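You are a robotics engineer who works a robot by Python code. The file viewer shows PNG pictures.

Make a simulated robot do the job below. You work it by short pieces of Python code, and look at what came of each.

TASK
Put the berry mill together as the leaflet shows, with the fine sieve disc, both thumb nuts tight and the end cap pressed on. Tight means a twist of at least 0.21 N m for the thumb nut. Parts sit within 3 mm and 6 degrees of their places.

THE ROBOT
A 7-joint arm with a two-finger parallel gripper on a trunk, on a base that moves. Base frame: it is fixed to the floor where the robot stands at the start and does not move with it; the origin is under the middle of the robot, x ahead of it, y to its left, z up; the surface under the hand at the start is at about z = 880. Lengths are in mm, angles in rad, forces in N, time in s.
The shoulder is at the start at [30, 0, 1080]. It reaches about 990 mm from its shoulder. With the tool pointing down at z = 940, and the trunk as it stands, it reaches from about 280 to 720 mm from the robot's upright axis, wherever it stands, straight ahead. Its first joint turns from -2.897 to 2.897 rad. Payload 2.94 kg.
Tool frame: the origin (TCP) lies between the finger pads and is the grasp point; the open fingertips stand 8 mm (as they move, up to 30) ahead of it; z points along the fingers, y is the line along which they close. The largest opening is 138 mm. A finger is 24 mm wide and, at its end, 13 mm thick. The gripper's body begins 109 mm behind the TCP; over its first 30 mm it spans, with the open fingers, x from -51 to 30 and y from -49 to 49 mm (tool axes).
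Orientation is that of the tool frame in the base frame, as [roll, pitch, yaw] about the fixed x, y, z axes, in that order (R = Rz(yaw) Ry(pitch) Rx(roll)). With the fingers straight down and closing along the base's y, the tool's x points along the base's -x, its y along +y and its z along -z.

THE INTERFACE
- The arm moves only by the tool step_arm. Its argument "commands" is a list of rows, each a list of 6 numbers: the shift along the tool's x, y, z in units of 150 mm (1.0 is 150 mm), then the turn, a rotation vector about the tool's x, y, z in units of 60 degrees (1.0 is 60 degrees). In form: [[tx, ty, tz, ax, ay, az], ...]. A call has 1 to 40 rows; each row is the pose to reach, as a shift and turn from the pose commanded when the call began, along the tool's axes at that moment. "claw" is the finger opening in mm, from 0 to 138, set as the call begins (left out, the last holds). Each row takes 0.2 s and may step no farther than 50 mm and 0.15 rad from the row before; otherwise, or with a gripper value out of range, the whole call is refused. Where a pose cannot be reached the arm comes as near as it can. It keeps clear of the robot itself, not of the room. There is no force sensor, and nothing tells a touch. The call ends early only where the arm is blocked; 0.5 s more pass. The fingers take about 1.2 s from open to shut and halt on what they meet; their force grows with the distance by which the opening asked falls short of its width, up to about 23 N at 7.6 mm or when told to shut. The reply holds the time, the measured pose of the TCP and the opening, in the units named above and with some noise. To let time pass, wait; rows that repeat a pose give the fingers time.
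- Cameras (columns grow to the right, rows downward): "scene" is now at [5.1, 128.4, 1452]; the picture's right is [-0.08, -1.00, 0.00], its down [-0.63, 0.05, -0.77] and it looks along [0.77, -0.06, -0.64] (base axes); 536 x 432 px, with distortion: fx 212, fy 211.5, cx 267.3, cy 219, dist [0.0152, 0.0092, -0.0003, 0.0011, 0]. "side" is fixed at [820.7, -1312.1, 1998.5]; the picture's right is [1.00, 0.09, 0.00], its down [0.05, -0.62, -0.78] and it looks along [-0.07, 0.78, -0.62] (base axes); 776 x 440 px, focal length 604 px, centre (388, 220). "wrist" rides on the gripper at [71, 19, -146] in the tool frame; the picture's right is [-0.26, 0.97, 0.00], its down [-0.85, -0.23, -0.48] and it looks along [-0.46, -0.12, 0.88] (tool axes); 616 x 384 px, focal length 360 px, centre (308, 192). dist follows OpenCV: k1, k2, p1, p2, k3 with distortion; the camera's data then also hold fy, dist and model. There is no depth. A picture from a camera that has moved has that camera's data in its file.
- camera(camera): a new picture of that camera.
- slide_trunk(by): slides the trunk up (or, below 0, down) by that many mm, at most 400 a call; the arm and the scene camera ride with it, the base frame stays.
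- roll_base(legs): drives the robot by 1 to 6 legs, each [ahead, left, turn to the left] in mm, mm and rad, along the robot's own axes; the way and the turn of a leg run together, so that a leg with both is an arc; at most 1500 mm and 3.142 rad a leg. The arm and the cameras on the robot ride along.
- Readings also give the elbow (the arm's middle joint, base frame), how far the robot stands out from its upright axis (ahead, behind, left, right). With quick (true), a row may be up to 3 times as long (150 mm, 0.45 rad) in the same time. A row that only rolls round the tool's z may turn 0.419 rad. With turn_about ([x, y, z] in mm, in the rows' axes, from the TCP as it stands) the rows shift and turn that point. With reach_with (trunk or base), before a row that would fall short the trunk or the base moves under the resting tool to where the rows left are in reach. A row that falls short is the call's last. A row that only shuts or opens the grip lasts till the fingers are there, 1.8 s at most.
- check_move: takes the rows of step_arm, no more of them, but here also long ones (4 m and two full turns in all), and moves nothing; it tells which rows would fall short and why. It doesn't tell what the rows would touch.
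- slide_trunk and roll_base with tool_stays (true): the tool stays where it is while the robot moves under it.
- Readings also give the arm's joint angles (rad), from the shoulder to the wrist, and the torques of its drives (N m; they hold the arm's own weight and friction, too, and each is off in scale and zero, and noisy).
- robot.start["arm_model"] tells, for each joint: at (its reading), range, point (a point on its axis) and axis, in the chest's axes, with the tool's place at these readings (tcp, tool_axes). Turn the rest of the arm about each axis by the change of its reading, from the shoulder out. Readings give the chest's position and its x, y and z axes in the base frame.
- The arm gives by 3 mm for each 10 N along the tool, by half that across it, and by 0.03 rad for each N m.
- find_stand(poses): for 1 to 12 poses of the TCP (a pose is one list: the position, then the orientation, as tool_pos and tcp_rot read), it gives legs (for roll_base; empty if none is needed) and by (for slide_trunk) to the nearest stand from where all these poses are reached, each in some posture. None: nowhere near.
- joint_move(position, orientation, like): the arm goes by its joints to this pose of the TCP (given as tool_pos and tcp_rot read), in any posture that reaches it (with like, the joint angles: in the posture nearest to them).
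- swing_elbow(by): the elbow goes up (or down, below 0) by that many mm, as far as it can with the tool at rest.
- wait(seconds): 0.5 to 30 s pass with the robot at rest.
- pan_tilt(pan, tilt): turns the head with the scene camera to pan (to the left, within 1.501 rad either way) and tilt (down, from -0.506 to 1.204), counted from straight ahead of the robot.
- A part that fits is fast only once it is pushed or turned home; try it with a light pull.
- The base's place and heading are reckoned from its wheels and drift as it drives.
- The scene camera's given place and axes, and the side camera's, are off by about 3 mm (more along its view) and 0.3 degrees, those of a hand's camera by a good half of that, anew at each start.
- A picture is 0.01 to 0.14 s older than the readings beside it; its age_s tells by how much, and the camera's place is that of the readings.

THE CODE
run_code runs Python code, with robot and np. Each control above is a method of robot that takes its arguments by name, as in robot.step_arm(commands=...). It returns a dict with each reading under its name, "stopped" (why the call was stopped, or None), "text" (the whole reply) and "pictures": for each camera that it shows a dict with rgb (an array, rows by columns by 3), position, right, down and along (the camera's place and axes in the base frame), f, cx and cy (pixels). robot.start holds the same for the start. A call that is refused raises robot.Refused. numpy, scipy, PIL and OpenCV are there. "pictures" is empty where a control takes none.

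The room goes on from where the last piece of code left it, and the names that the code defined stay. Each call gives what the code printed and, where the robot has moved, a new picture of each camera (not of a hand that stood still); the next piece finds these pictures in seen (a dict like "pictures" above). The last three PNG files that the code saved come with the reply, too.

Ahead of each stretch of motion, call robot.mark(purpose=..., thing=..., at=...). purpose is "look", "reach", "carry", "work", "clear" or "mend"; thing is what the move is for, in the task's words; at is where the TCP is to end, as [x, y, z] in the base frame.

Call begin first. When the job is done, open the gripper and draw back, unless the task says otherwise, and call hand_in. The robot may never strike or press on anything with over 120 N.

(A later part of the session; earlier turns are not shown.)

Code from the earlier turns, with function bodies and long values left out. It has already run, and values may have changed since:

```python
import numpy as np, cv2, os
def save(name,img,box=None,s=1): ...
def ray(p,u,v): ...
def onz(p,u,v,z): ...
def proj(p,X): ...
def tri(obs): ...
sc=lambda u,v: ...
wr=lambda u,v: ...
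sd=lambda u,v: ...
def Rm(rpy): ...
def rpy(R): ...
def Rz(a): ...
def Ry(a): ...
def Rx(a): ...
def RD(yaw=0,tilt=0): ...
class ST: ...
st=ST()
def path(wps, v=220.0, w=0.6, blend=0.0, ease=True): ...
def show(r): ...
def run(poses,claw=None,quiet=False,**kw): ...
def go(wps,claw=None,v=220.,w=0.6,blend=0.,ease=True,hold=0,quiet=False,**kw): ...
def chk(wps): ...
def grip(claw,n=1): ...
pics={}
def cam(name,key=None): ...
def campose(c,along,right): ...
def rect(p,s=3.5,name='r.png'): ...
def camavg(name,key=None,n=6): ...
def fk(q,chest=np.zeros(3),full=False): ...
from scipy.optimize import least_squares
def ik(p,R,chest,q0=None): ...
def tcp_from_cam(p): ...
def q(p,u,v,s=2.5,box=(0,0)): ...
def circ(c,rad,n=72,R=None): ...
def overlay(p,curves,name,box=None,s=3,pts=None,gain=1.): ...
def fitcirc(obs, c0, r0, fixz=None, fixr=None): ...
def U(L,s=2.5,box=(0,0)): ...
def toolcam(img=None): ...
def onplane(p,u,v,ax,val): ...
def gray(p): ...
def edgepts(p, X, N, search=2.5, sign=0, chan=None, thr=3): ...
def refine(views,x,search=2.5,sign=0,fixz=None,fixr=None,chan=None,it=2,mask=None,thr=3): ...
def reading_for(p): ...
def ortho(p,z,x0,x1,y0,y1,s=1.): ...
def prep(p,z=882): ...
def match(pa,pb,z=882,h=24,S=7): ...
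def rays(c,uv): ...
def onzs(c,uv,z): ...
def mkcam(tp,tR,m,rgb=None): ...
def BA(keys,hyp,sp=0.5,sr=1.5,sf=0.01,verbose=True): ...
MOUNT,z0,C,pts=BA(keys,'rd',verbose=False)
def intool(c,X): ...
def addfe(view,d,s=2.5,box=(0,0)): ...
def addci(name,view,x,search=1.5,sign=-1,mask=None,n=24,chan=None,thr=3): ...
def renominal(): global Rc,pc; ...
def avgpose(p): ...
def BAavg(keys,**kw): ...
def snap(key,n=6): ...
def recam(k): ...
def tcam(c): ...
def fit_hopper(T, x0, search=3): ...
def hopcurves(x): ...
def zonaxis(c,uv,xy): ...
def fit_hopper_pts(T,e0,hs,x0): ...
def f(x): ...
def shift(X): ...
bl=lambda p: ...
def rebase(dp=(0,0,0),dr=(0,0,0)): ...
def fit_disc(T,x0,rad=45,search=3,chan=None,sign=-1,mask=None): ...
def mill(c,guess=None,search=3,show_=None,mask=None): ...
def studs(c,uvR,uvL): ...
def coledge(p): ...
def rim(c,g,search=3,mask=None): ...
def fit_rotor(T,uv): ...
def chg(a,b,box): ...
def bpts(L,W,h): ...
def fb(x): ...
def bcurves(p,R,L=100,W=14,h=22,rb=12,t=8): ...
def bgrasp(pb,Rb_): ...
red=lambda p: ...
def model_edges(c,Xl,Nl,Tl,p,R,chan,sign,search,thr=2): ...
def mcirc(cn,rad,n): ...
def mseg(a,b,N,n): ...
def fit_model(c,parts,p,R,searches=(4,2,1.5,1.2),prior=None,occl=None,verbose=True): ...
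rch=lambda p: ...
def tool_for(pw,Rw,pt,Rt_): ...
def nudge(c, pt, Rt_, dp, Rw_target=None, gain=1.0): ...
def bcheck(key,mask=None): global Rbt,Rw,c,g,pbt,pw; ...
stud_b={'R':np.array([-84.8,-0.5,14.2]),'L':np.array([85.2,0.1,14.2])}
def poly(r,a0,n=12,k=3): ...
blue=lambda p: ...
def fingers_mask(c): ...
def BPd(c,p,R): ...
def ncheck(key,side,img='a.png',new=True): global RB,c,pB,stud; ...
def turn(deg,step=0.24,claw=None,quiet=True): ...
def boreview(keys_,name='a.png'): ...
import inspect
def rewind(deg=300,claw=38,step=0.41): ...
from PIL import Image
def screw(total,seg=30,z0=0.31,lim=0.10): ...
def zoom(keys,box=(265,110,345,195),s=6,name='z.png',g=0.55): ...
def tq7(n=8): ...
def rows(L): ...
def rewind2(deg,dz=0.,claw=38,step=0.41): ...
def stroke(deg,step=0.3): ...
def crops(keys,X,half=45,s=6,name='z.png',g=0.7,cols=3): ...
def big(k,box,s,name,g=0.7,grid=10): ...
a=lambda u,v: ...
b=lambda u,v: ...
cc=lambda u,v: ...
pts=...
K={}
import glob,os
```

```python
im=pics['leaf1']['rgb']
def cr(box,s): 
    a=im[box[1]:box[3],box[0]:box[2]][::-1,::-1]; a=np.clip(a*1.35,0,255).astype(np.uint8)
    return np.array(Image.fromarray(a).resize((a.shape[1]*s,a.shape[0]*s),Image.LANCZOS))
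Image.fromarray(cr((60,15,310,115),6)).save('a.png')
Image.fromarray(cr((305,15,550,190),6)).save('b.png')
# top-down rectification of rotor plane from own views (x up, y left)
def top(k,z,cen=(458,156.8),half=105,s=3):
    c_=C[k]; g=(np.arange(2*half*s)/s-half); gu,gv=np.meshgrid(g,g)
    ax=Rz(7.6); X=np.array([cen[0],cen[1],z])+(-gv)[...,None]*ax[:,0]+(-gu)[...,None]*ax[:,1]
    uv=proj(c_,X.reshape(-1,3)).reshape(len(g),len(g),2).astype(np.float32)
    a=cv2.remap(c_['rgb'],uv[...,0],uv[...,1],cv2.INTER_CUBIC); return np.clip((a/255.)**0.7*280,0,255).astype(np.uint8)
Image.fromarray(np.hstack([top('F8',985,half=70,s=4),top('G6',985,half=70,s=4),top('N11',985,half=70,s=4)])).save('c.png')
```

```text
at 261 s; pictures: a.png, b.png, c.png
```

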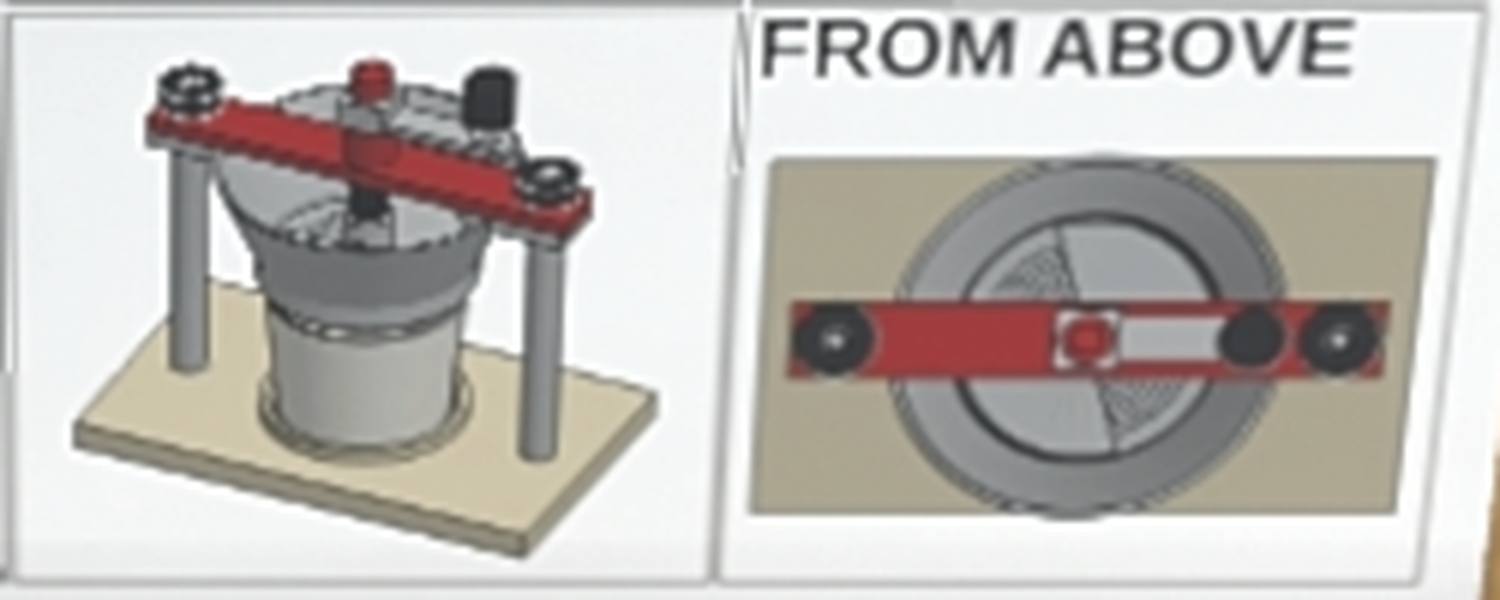

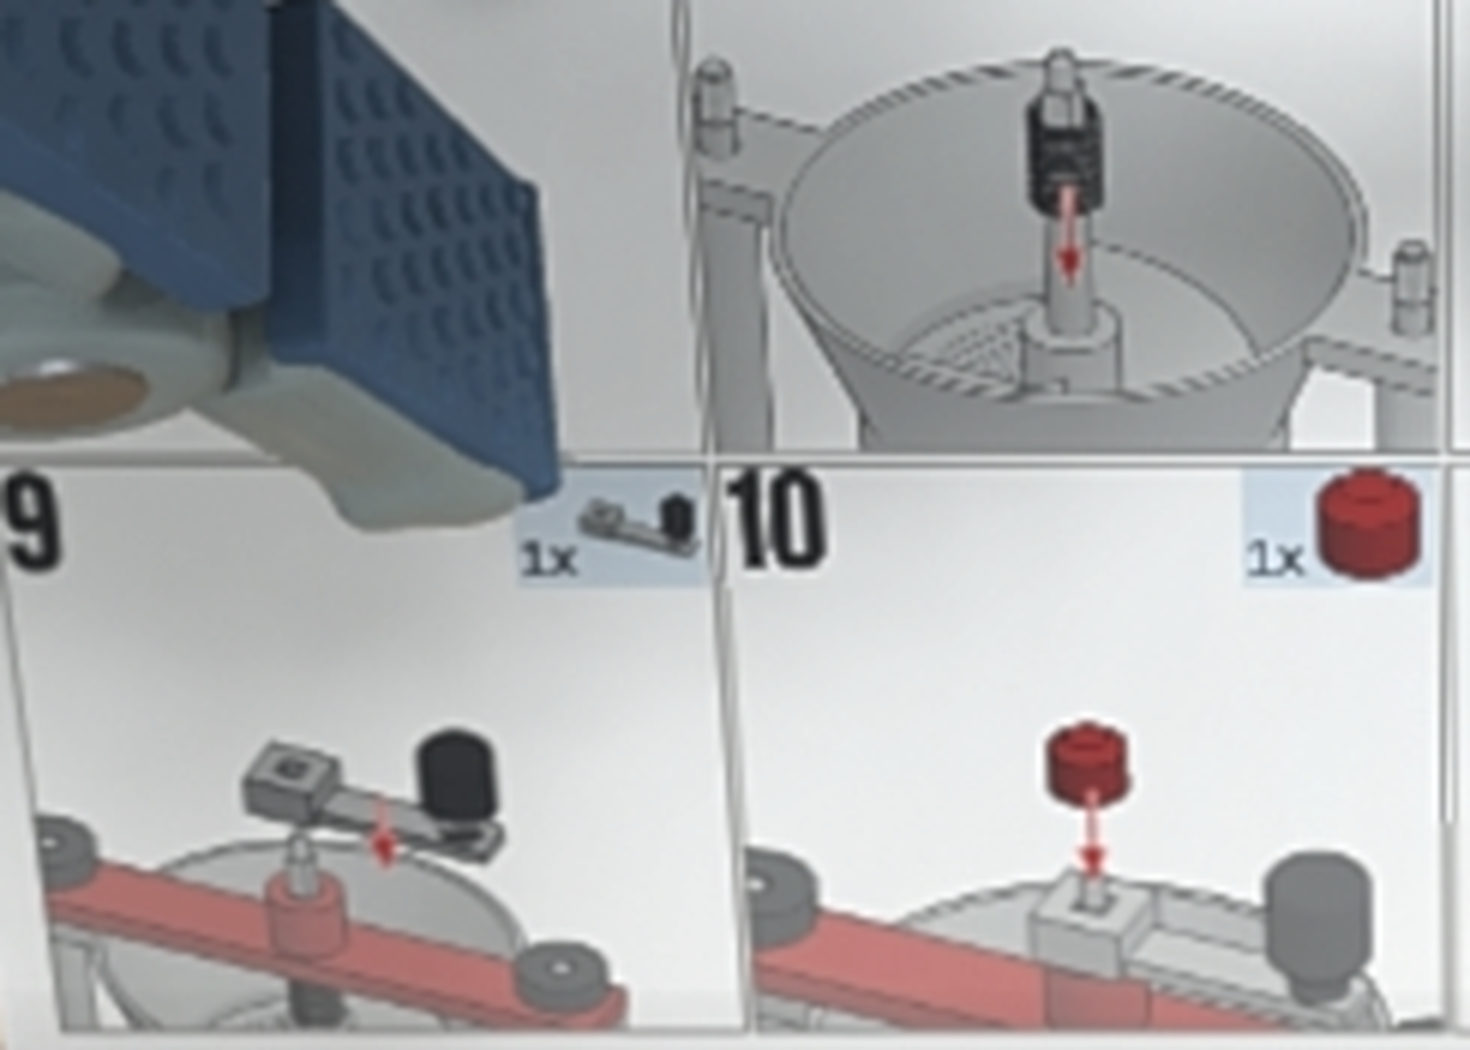

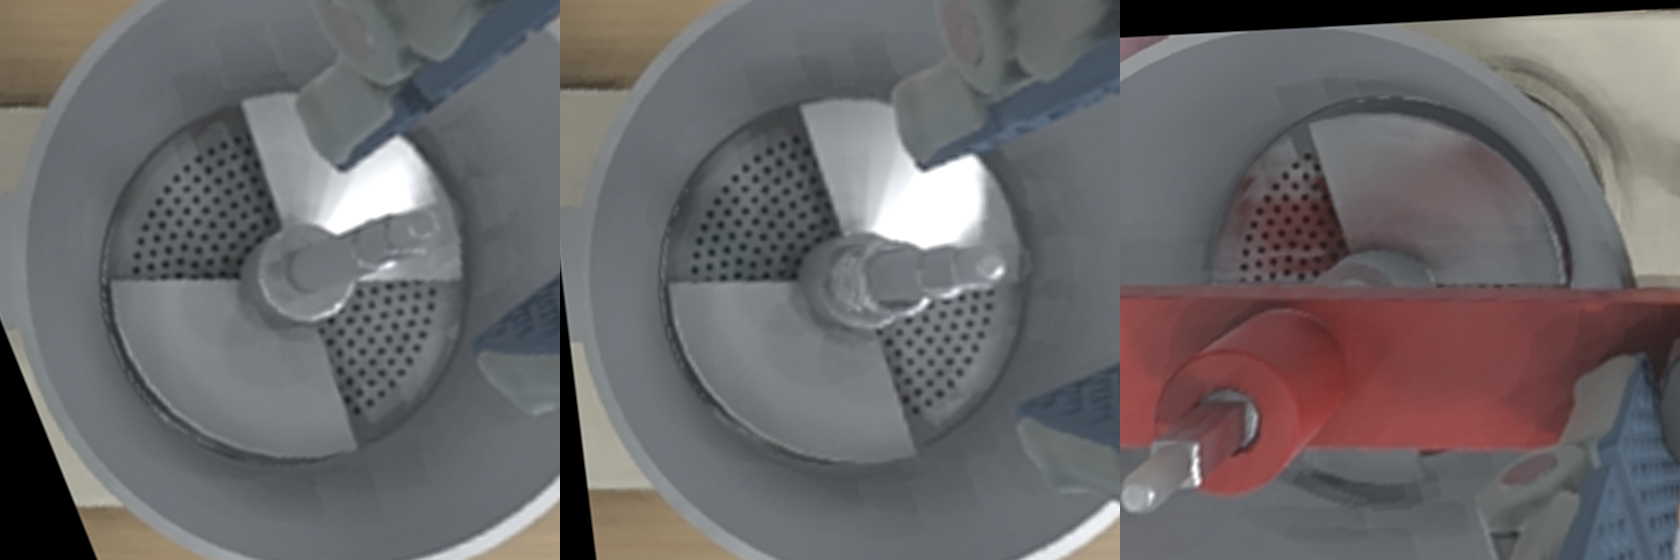

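```python
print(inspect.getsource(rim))
RO=np.array([458.0,156.8,1037.8])
CR={}
for k in ['N11','N12','N14','N15','M3','M4','M5','M6','M7','M8','G6','F8','H8']:
    try:
        ro=rim(C[k],RO,4); c2=dict(C[k]); c2['position']=C[k]['position']+(RO-ro); CR[k]=c2
    except Exception as e: print(k,e)
def crops2(D,keys,X,half=22,s=11,name='z.png',g=0.7,cols=3,curves=None):
    ims=[];org={}
    for k in keys:
        c_=D[k]; u,v=proj(c_,X)[0]; u=int(round(u)); v=int(round(v)); org[k]=(u-half,v-half)
        im=np.pad(c_['rgb'],((200,200),(200,200),(0,0)))[v+200-half:v+200+half,u+200-half:u+200+half]
        a=np.clip((im/255.)**g*255*1.05,0,255).astype(np.uint8)
        a=np.array(Image.fromarray(a).resize((2*half*s,2*half*s),Image.BICUBIC)); cv2.putText(a,'%s %d,%d'%(k,u-half,v-half),(5,20),0,0.7,(255,255,0),2)
        cols_=[(0,255,0),(255,255,0),(0,255,255),(255,0,255),(255,128,0)]
        for i,cu in enumerate(curves or []):
            for p_ in (proj(c_,cu)-[u-half,v-half]+.5)*s-.5: cv2.circle(a,(int(round(p_[0])),int(round(p_[1]))),1,cols_[i%5],-1)
        ims.append(a)
    while len(ims)%cols: ims.append(np.zeros_like(ims[0]))
    Image.fromarray(np.vstack([np.hstack(ims[i:i+cols]) for i in range(0,len(ims),cols)])).save(name); return org
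org=crops2(CR,['N11','N15','M3','M5','M6','M8'],np.array([458,156.8,1079.]))
```

```text
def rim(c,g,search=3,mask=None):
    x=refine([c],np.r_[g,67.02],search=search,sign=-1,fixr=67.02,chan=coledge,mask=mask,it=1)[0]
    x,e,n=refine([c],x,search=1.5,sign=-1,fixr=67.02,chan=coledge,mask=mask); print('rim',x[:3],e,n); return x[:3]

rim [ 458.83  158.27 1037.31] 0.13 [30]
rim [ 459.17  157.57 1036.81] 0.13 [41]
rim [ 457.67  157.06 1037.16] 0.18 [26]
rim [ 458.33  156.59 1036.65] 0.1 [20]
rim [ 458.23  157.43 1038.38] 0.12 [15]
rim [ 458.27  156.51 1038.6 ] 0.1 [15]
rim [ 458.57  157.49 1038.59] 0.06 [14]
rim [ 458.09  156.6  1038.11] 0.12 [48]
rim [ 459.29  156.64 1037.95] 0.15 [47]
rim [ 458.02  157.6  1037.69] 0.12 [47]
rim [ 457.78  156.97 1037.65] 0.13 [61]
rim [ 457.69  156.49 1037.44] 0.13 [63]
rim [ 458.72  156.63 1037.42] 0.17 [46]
at 261 s; pictures: z.png
```

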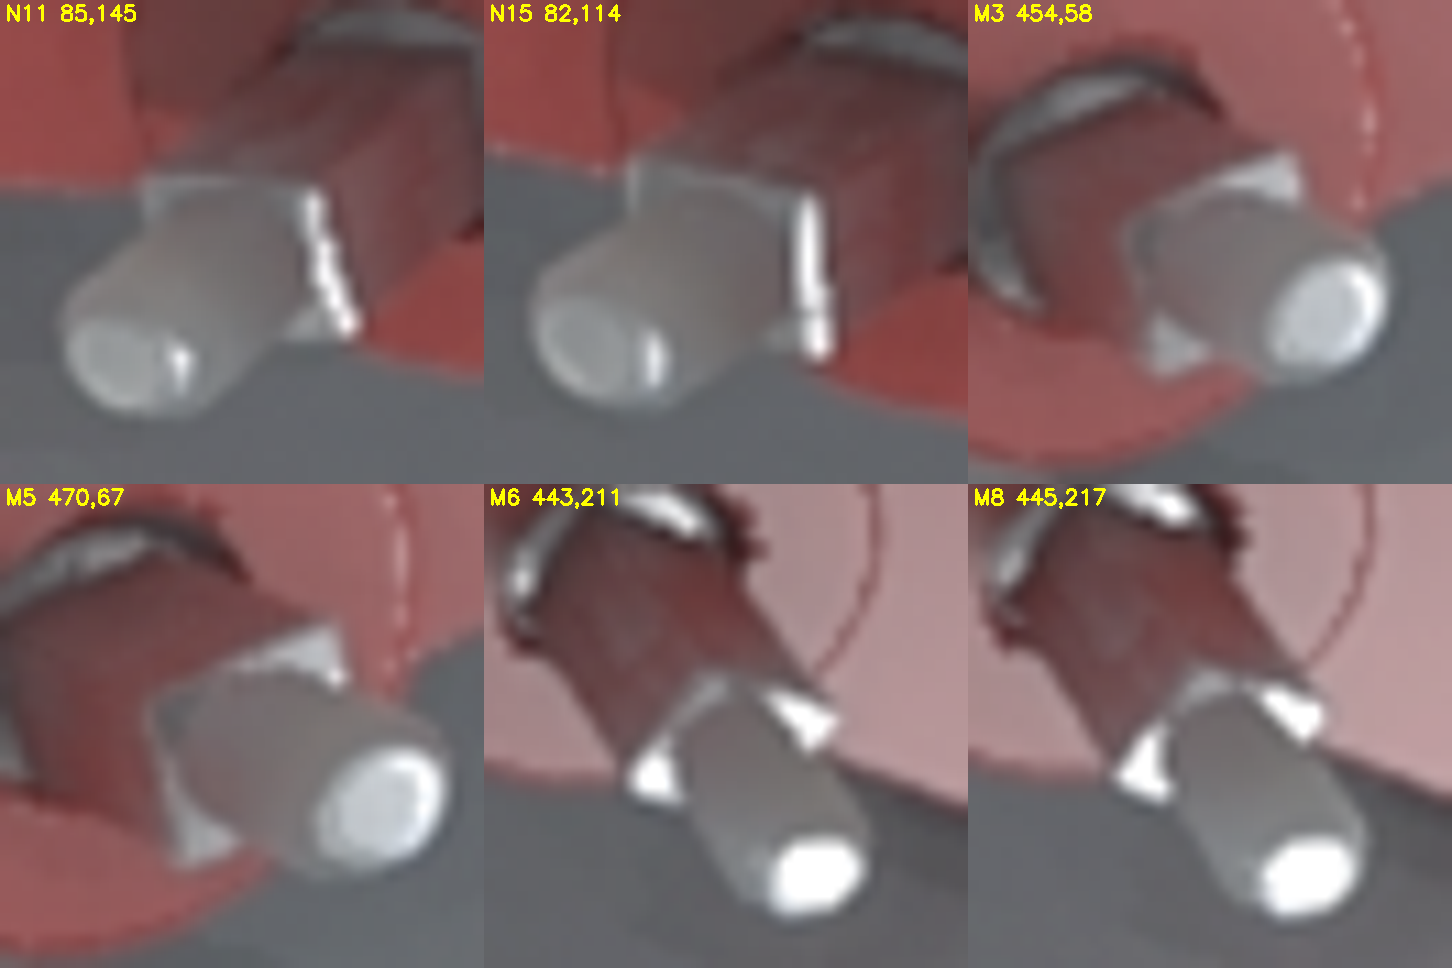

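```python
obs={'N11':{(1,1):(143,177),(1,-1):(316,185),(-1,-1):(362,337),'t':(122,362)},
'N15':{(1,1):(147,154),(1,-1):(329,192),(-1,-1):(348,362),'t':(108,352)},
'M3':{(1,-1):(330,155),(1,1):(152,222),(-1,1):(187,380),'t':(357,311)},
'M5':{(1,-1):(333,140),(1,1):(145,219),(-1,1):(180,384),'t':(378,322)},
'M6':{(1,-1):(356,232),(1,1):(224,188),(-1,1):(144,301),'t':(333,391)},
'M8':{(1,-1):(358,226),(1,1):(227,183),(-1,1):(145,298),'t':(341,391)}}
ks=list(obs)
def f(x):
    res=[]
    for i,k in enumerate(ks):
        off=x[9+2*i:11+2*i]
        for key,uv in obs[k].items():
            X=x[5:8] if key=='t' else x[:3]+Rz(x[4])@np.array([key[0]*x[3],key[1]*x[3],0])
            _,u,v=q(None,*uv,11,org[k]); res+=list(proj(CR[k],X)[0]+off-[u,v])
        res+=list(off*0.5)
    return np.array(res)
s=least_squares(f,np.r_[458,156.8,1078,3.5,7.6,458,156.8,1090,0,np.zeros(12)])
print(s.x[:8],np.std(s.fun),s.x[9:].round(1))
SQ=s.x[:3]; TIP=s.x[5:8]; sa=s.x[3]; syaw=s.x[4]
def sq(cn,a,yaw,n=6):
    P=[np.array(v)*a for v in [(1,1,0),(1,-1,0),(-1,-1,0),(-1,1,0),(1,1,0)]]
    return np.vstack([np.linspace(P[i],P[i+1],n,endpoint=False) for i in range(4)])@Rz(yaw).T+cn
crops2(CR,ks,np.array([458,156.8,1075.]),half=34,s=7,curves=[sq(SQ,sa,syaw),circ(TIP,2.2,12),sq(np.r_[SQ[:2],1064.5],sa,syaw),circ(np.array([457.6,156.2,1065.6]),14,40),circ(np.array([457.6,156.2,1065.6]),6.3,24)])
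```

```text
[ 457.47  156.63 1079.33    3.37    7.75  457.64  156.79 1088.82] 0.29888244608412823 [ 0.3 -0.1  0.1  0.  -0.3  0.2 -0.5  0.   0.5  0.3  0.2  0.1]
at 261 s; pictures: z.png
```

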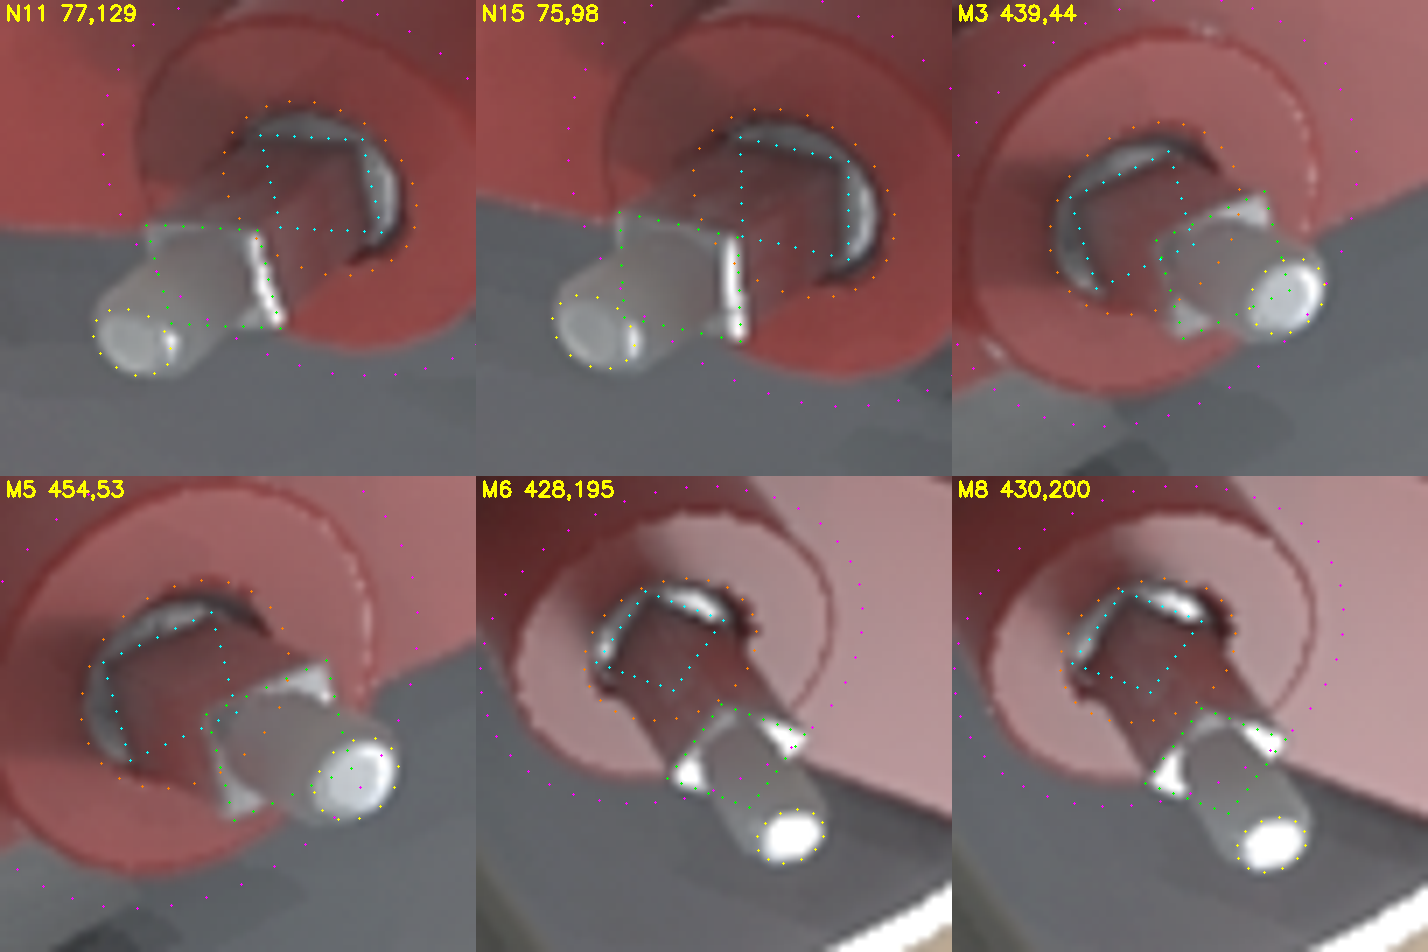

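```python
y0=st.yaw
wp=[(st.p+[1,1,26],RD(y0)),([510,295,1112],RD(y0+40)),([630,395,1020],RD(-16)),([662,413,958],RD(-5))]
ps=path(wp,[90,220,220,130],0.68,0.3)
t_=robot.check_move(commands=rows(ps))['text']; print(len(ps),t_)
if 'short' not in t_:
    robot.mark(purpose='clear',thing='second thumb nut',at=[448,242,1103])
    r=run([(st.p.copy(),st.R.copy())],36)
    robot.mark(purpose='reach',thing='crank',at=[663,414,922])
    r=run(ps); st.yaw=-5
    c=snap('K0')
    big('K0',(235,70,395,290),5,'a.png')
```

```text
19 every row is in reach
t 261.4 pos [ 446.   241.5 1077. ] err [-0.5  1.   0.4] rerr(deg) [ 0.01 -0.11  0.08] w 35.9 stopped None
   q [-0.26, 0.206, 0.208, 2.152, -0.061, 0.789, 2.545] tq [-0.72, -11.4, -0.84, -4.78, 0.06, -0.06, 0.32] chest [73.4, 80.2, 1224.6]
t 265.7 pos [659.3 414.6 957.9] err [-2.7  1.6 -0.1] rerr(deg) [-0.15 -0.04  0.1 ] w 35.9 stopped None
   q [-0.305, 1.101, 0.513, 1.054, -0.517, 1.103, 0.883] tq [-0.39, -22.93, 2.29, -5.4, 0.01, -0.05, 0.28] chest [73.4, 80.1, 1224.7]
K0 avg [658.82 413.81 958.56] avg-cmd [-3.18  0.81  0.56] [-0.17 -0.08  0.13]
at 266 s; pictures: scene, wrist, side, a.png
```

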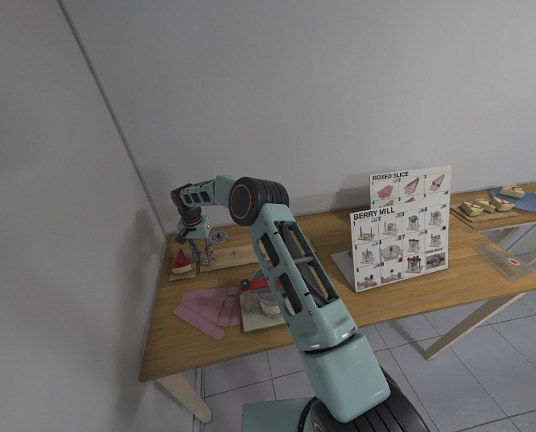

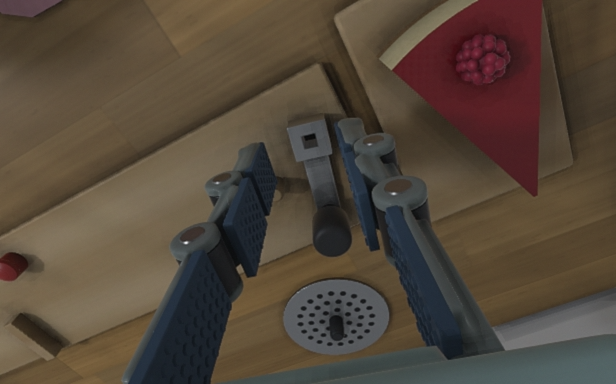

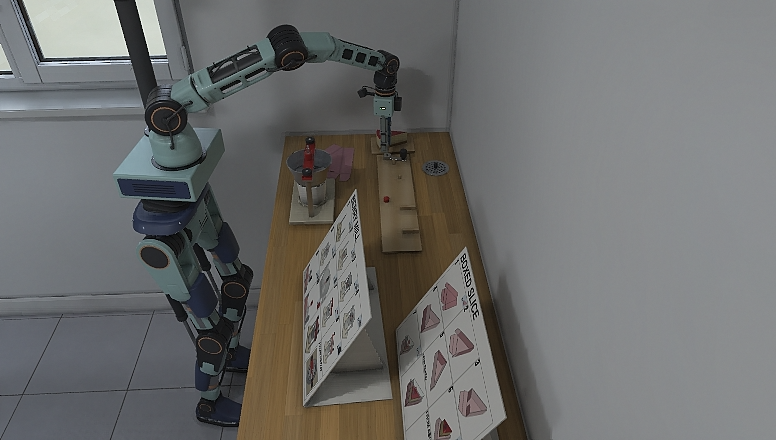

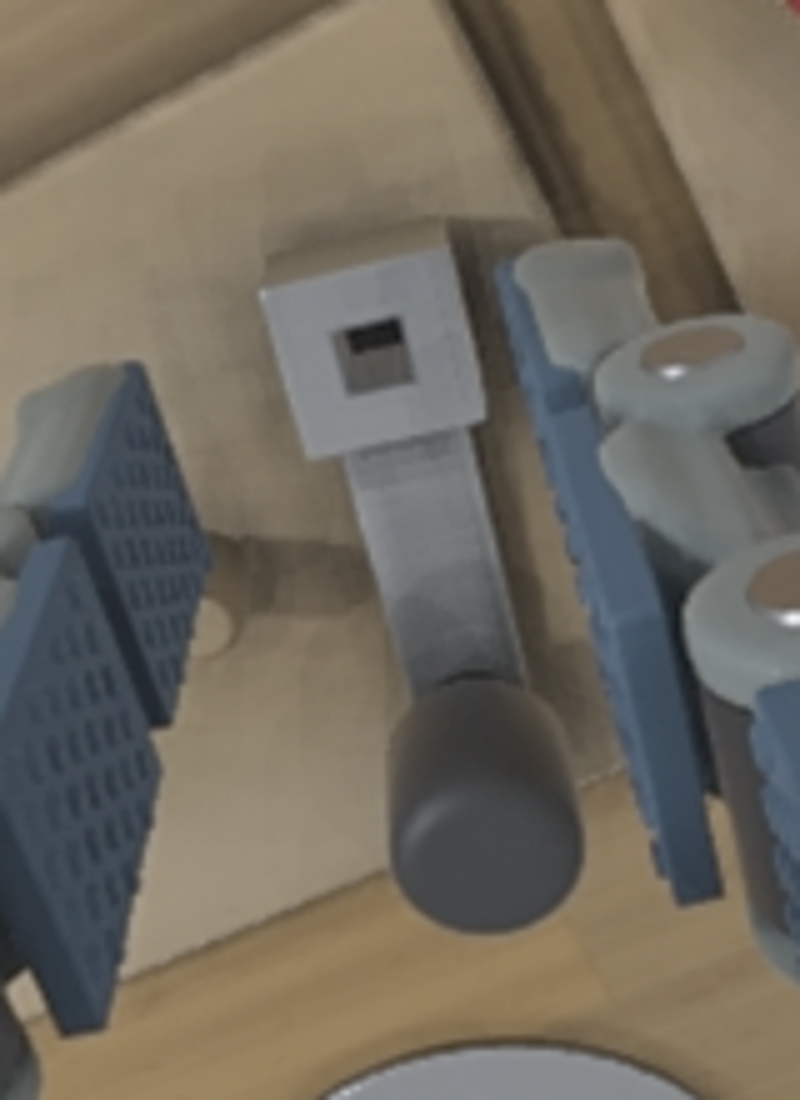

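```python
k0=lambda u,v:q(C['K0'],u,v,5,(235,70))
P2={'TL':[a(686,126),k0(259,291)],'BL':[a(535,414),k0(307,461)],'BR':[a(801,401),k0(487,419)],
'hTL':[a(728,215),k0(331,330)],'hTR':[a(835,209),k0(401,314)],'hBL':[a(667,328),k0(348,397)],'hBR':[a(772,321),k0(417,381)],'botTL':[a(583,58),k0(265,258)],'peg':[a(222,650),k0(205,626)]}
for k,o in P2.items():
    K[k],e=tri(o); print(k,K[k].round(1),e)
zt=np.mean([K[k][2] for k in ['TL','BL','BR','hTL','hTR','hBL','hBR']]); print(zt)
cs=[onz(*k0(*uv),zt) for uv in [(259,291),(449,247),(487,419),(307,461)]]; hs=[onz(*k0(*uv),zt) for uv in [(331,330),(401,314),(417,381),(348,397)]]
print(np.round(cs,1),np.round(hs,1)); print([np.linalg.norm(cs[i]-cs[i-1]).round(1) for i in range(4)],[np.linalg.norm(hs[i]-hs[i-1]).round(1) for i in range(4)])
print('centre',np.mean(cs,0),np.mean(hs,0)); d=(cs[2]+cs[3]-cs[0]-cs[1]); print('yaw',np.degrees(np.arctan2(d[1],d[0])))
for z in (888,890,892,894): print(z,onz(*k0(265,258),z).round(1),onz(*k0(441,216),z).round(1))
print('knob',[onz(*k0(486,855),z).round(1) for z in (925,930,935)],[onz(*a(560,1050),z).round(1) for z in (925,930,935)])
print('cake board corner',onz(C['K0'],335,18,888),'cake corner',[onz(C['K0'],381,57,z).round(0) for z in (900,925)],'cake tip',onz(C['K0'],535,196,925))
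```

```text
TL [651.  405.8 905.9] [0.1, 0.1]
BL [672.2 403.5 906.2] [0.3, 0.3]
BR [674.8 425.2 905.9] [0.1, 0.1]
hTL [658.1 411.9 906.1] [0.1, 0.1]
hTR [659.1 420.1 906. ] [0.1, 0.1]
hBL [666.4 410.9 906.4] [0.1, 0.1]
hBR [667.2 419.1 906.3] [0.2, 0.2]
botTL [651.  405.8 893.4] [0.2, 0.2]
peg [688.2 383.8 907.8] [0.1, 0.1]
906.117302933474
[[651.1 405.8 906.1]
 [653.6 427.8 906.1]
 [674.8 425.2 906.1]
 [672.6 403.4 906.1]] [[658.2 411.8 906.1]
 [659.2 420.  906.1]
 [667.5 419.1 906.1]
 [666.6 410.8 906.1]]
[np.float64(21.7), np.float64(22.1), np.float64(21.4), np.float64(22.0)] [np.float64(8.4), np.float64(8.3), np.float64(8.4), np.float64(8.3)]
centre [663.03 415.53 906.12] [662.89 415.44 906.12]
yaw -6.651097513447423
888 [652.7 404.9 888. ] [655.2 426.9 888. ]
890 [652.1 405.2 890. ] [654.6 427.1 890. ]
892 [651.6 405.6 892. ] [654.  427.2 892. ]
894 [651.  405.9 894. ] [653.4 427.3 894. ]
knob [array([721.2, 408.6, 925. ]), array([717.7, 409.5, 930. ]), array([714.1, 410.4, 935. ])] [array([722.5, 415.1, 925. ]), array([717.3, 410. , 930. ]), array([712., 405., 935.])]
cake board corner [608.3  450.07 888.  ] cake corner [array([634., 467., 900.]), array([629., 463., 925.])] cake tip [731.3  526.46 925.  ]
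at 266 s; pictures: none, as the robot has not moved
```

```python
for k in ['M9','M10']:
    ro=rim(C[k],RO,4); c2=dict(C[k]); c2['position']=C[k]['position']+(RO-ro); CR[k]=c2
SR=RO+[-0.37,-0.67,7.8]+Rz(97.5)@stud_b['R']; print(SR)
org=crops2(CR,['M6','M8','M9','M10','N14','N15'],SR-[0,0,8],half=40,s=6,g=0.55)
pB=RO+[-0.37,-0.67,7.8]
org=crops2(CR,['M6','M8','M9','M10','N14','N15'],SR-[0,0,8],half=40,s=6,g=0.55,name='a.png',curves=[circ(np.r_[SR[:2],1059.4],14,36),circ(np.r_[SR[:2],1049.4],14,36),circ(np.r_[SR[:2],1045.5],14,36),bcurves(pB,Rz(97.55),100,14,20)[0]])
```

```text
rim [ 458.51  156.9  1037.47] 0.17 [48]
rim [ 457.56  157.74 1038.59] 0.11 [41]
[ 469.19   72.12 1059.8 ]
at 266 s; pictures: z.png, a.png
```

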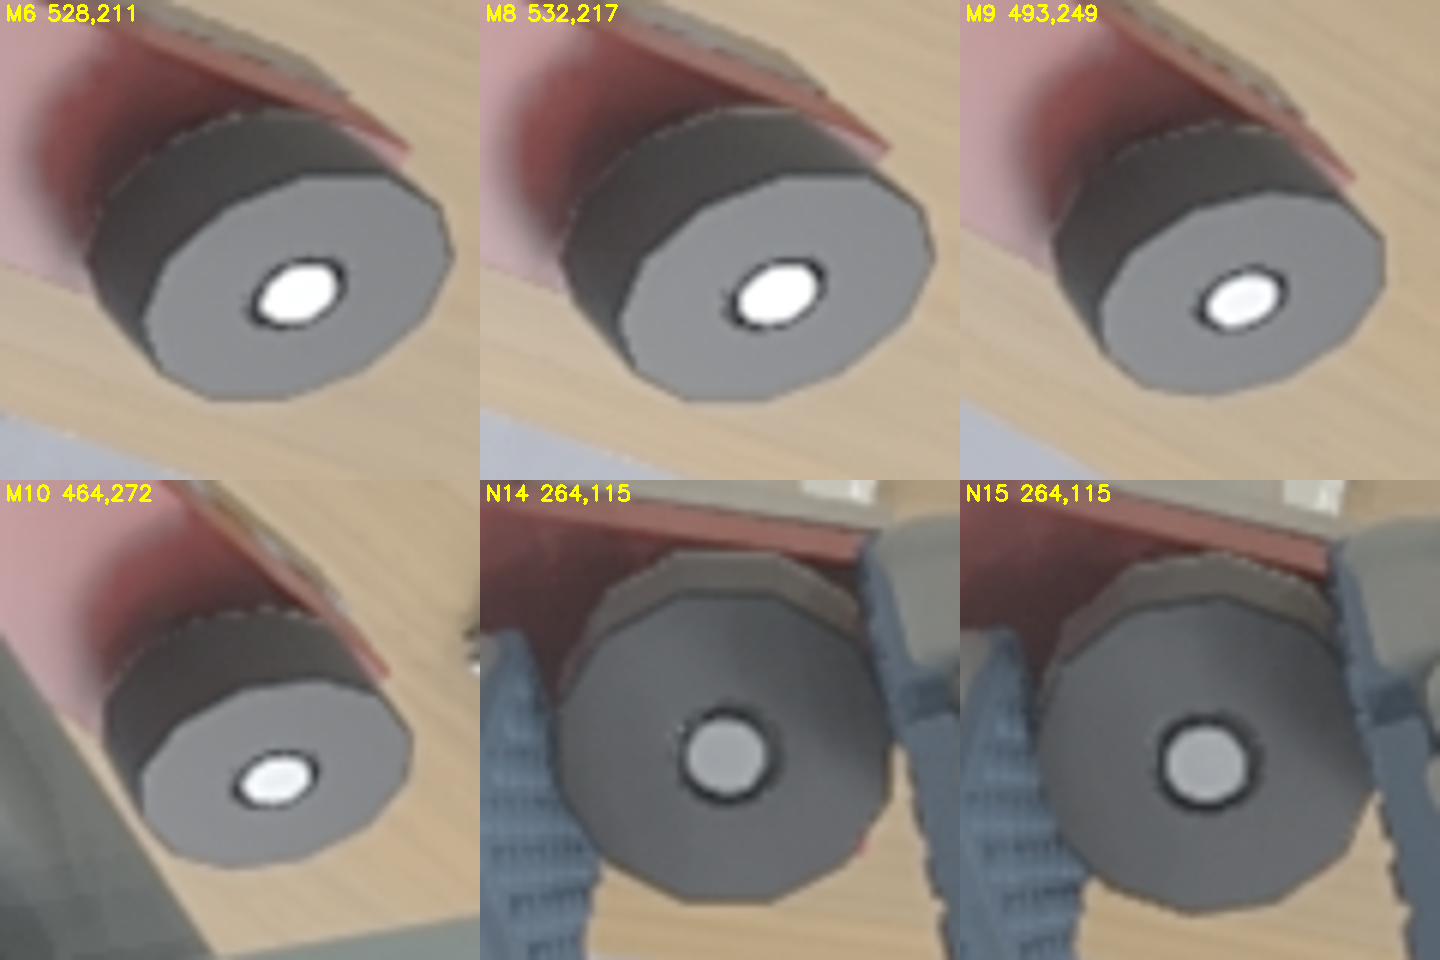

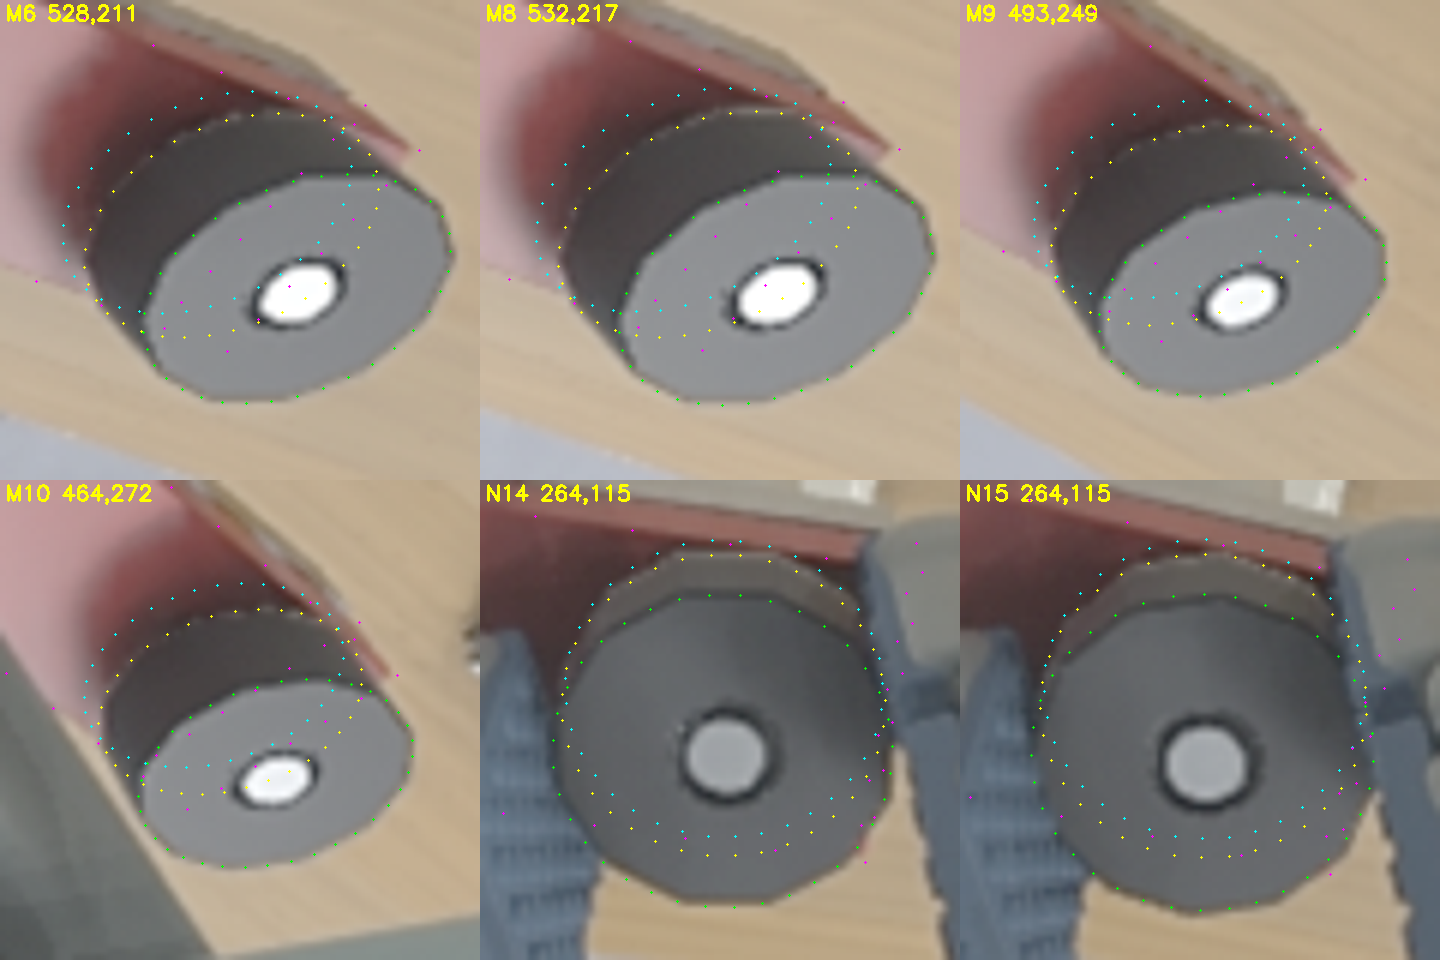

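```python
for z in (886,888,890,892,894):
    A=[onz(*k0(130,975),z),onz(*k0(620,770),z)]; B=[onz(*a(0,1028),z),onz(*a(270,965),z)]; Bb=[onz(*b(0,890),z),onz(*b(380,826),z)]
    d=(A[1]-A[0])/np.linalg.norm(A[1]-A[0]); n=np.array([d[1],-d[0],0])
    print(z,[round((x-A[0])@n,1) for x in B+Bb])
# arm: top edges
for z in (894,896,898,900):
    A=[onz(*k0(345,460),z),onz(*k0(412,695),z)]; B=[onz(*a(492,385),z),onz(*a(217,917),z)]
    d=(A[1]-A[0])/np.linalg.norm(A[1]-A[0]); n=np.array([d[1],-d[0],0]); print('arm',z,[round((x-A[0])@n,1) for x in B], np.round(A,1),np.round(B,1))
hubP=[(tuple(np.vstack(x) for x in zip(*[mseg([sx*11,-8,0],[sx*11,8,0],[sx,0,0],9) for sx in (1,-1)],*[mseg([-8,sy*11,0],[8,sy*11,0],[0,sy,0],9) for sy in (1,-1)])),lambda c:c['rgb'][...,2].astype(float),-1),
      (tuple(np.vstack(x) for x in zip(*[mseg([sx*4.15,-2.5,0],[sx*4.15,2.5,0],[sx,0,0],5) for sx in (1,-1)],*[mseg([-2.5,sy*4.15,0],[2.5,sy*4.15,0],[0,sy,0],5) for sy in (1,-1)])),lambda c:c['rgb'][...,2].astype(float),1)]
ph,Rh=fit_model(C['K0'],hubP,[663,415.5,906.1],Rz(-6.6),(2,1.5,1.2),prior=[9,9,.1,.1,.1,9])
print(intool(C['K0'],ph))
```

```text
886 [np.float64(1.8), np.float64(2.1), np.float64(4.3), np.float64(4.0)]
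888 [np.float64(1.1), np.float64(1.4), np.float64(2.8), np.float64(2.6)]
890 [np.float64(0.3), np.float64(0.6), np.float64(1.4), np.float64(1.2)]
892 [np.float64(-0.4), np.float64(-0.2), np.float64(-0.0), np.float64(-0.3)]
894 [np.float64(-1.2), np.float64(-0.9), np.float64(-1.4), np.float64(-1.7)]
arm 894 [np.float64(-2.9), np.float64(-2.6)] [[678.9 405.7 894. ]
 [714.6 402.  894. ]] [[676.4 408.8 894. ]
 [729.5 403.1 894. ]]
arm 896 [np.float64(-0.9), np.float64(-0.6)] [[678.1 406.  896. ]
 [713.4 402.4 896. ]] [[675.2 407.2 896. ]
 [727.7 401.6 896. ]]
arm 898 [np.float64(1.1), np.float64(1.4)] [[677.3 406.3 898. ]
 [712.3 402.8 898. ]] [[673.9 405.6 898. ]
 [725.9 400.  898. ]]
arm 900 [np.float64(3.0), np.float64(3.3)] [[676.5 406.7 900. ]
 [711.1 403.1 900. ]] [[672.7 404.  900. ]
 [724.1 398.5 900. ]]
fit p [662.93 415.37 906.09] euler [-0.    0.03 -6.31] [36, 20] mad 0.1
[-3.87  2.06 52.48]
at 266 s; pictures: none, as the robot has not moved
```

```python
robot.mark(purpose='reach',thing='crank',at=[663,415.4,923.5])
c=C['K0']; tp=c['rd'][0]
tgt=np.array([ph[0],ph[1],923.6])+0.5*(st.p-tp)
print(tgt)
r=go([(tgt,RD(-6.4))],v=50); st.yaw=-6.4
c=snap('K1'); ph1,Rh1=fit_model(c,hubP,ph,Rz(-6.4),(4,2,1.5,1.2),prior=[9,9,.2,.1,.1,9],occl=fingers_mask(c)); d=intool(c,ph1); print(d)
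if abs(d[0])<2.5 and abs(d[1])<2 and 16.3<d[2]<19.5:
    r=grip(0)
    robot.mark(purpose='carry',thing='crank',at=[457.5,156.7,1097])
    r=go([(st.p+[0,0,26],None)],v=45)
    c=snap('K2')
    big('K2',(235,70,395,330),4,'a.png')
big('K1',(235,70,395,330),4,'b.png')
```

```text
[664.52 414.97 923.32]
t 267.0 pos [665.6 416.6 923.9] err [1.08 1.63 0.58] rerr(deg) [-0.26  0.03 -0.05] w 35.9 stopped None
   q [-0.323, 1.168, 0.487, 1.014, -0.517, 1.07, 0.902] tq [-0.73, -23.66, 2.19, -4.75, 0.07, -0.09, 0.32] chest [73.4, 80.2, 1224.7]
K1 avg [664.85 416.42 923.32] avg-cmd [0.33 1.45 0.01] [-0.29 -0.03 -0.04]
Traceback (most recent call last):
  File "code125", line 6, in <module>
    c=snap('K1'); ph1,Rh1=fit_model(c,hubP,ph,Rz(-6.4),(4,2,1.5,1.2),prior=[9,9,.2,.1,.1,9],occl=fingers_mask(c)); d=intool(c,ph1); print(d)
                          ~~~~~~~~~^^^^^^^^^^^^^^^^^^^^^^^^^^^^^^^^^^^^^^^^^^^^^^^^^^^^^^^^^^^^^^^^^^^^^^^^^^^^^^
  File "code66", line 29, in fit_model
    s=least_squares(f,np.zeros(6),loss='cauchy',f_scale=0.35 if se<3 else 1.0); p=p+s.x[:3]; R=R@Rot.from_rotvec(s.x[3:]/100).as_matrix()
  File "code66", line 26, in f
    Rn=R@Rot.from_rotvec(x[3:]/100).as_matrix(); res=((proj(c,Xl@Rn.T+p+x[:3])-uv)*nn).sum(1)
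                                                              ~~^~~~~
ValueError: matmul: Input operand 1 has a mismatch in its core dimension 0, with gufunc signature (n?,k),(k,m?)->(n?,m?) (size 3 is different from 0)
at 267 s; pictures: scene, wrist, side
```

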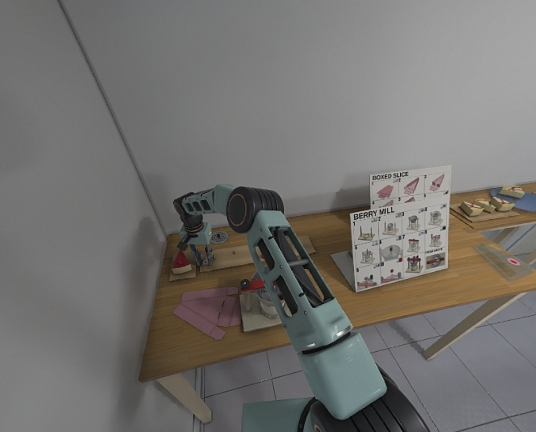

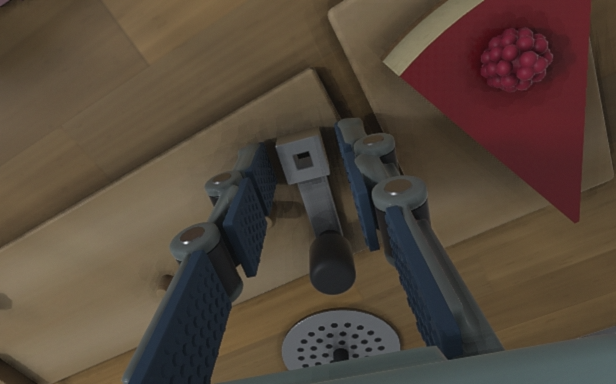

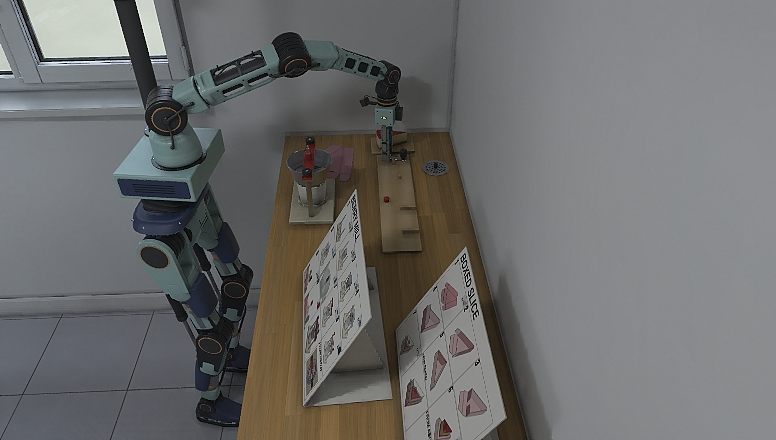

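```python
ph1,Rh1=fit_model(c,hubP,ph,Rz(-6.4),(4,2,1.5,1.2),prior=[9,9,.2,.1,.1,9]); d=intool(c,ph1); print(d)
if abs(d[0])<2.5 and abs(d[1])<2 and 16.3<d[2]<19.5:
    r=grip(0)
    robot.mark(purpose='carry',thing='crank',at=[457.5,156.7,1097])
    r=go([(st.p+[0,0,26],None)],v=45)
    c=snap('K2')
    big('K2',(235,100,395,320),5,'a.png')
big('K1',(235,100,395,320),5,'b.png')
```

```text
fit p [664.92 415.94 906.02] euler [ 0.    0.03 -6.17] [35, 20] mad 0.19
[-0.1  -0.38 17.31]
t 267.8 pos [665.5 416.7 924. ] err [0.98 1.73 0.68] rerr(deg) [-0.27 -0.08 -0.05] w 22.1 stopped None
   q [-0.325, 1.168, 0.487, 1.016, -0.518, 1.068, 0.902] tq [-0.93, -23.44, 2.34, -4.61, 0.09, -0.07, 0.32] chest [73.4, 80.2, 1224.7]
t 269.2 pos [663.8 416.4 949.5] err [-0.72  1.43  0.18] rerr(deg) [-0.26  0.03 -0.05] w 22.1 stopped None
   q [-0.321, 1.127, 0.494, 1.016, -0.503, 1.107, 0.895] tq [-0.5, -23.18, 2.45, -5.33, 0.14, 0.0, 0.28] chest [73.4, 80.2, 1224.7]
K2 avg [663.71 416.04 949.58] avg-cmd [-0.81  1.07  0.26] [-0.22  0.02 -0.04]
at 269 s; pictures: scene, wrist, side, a.png, b.png
```

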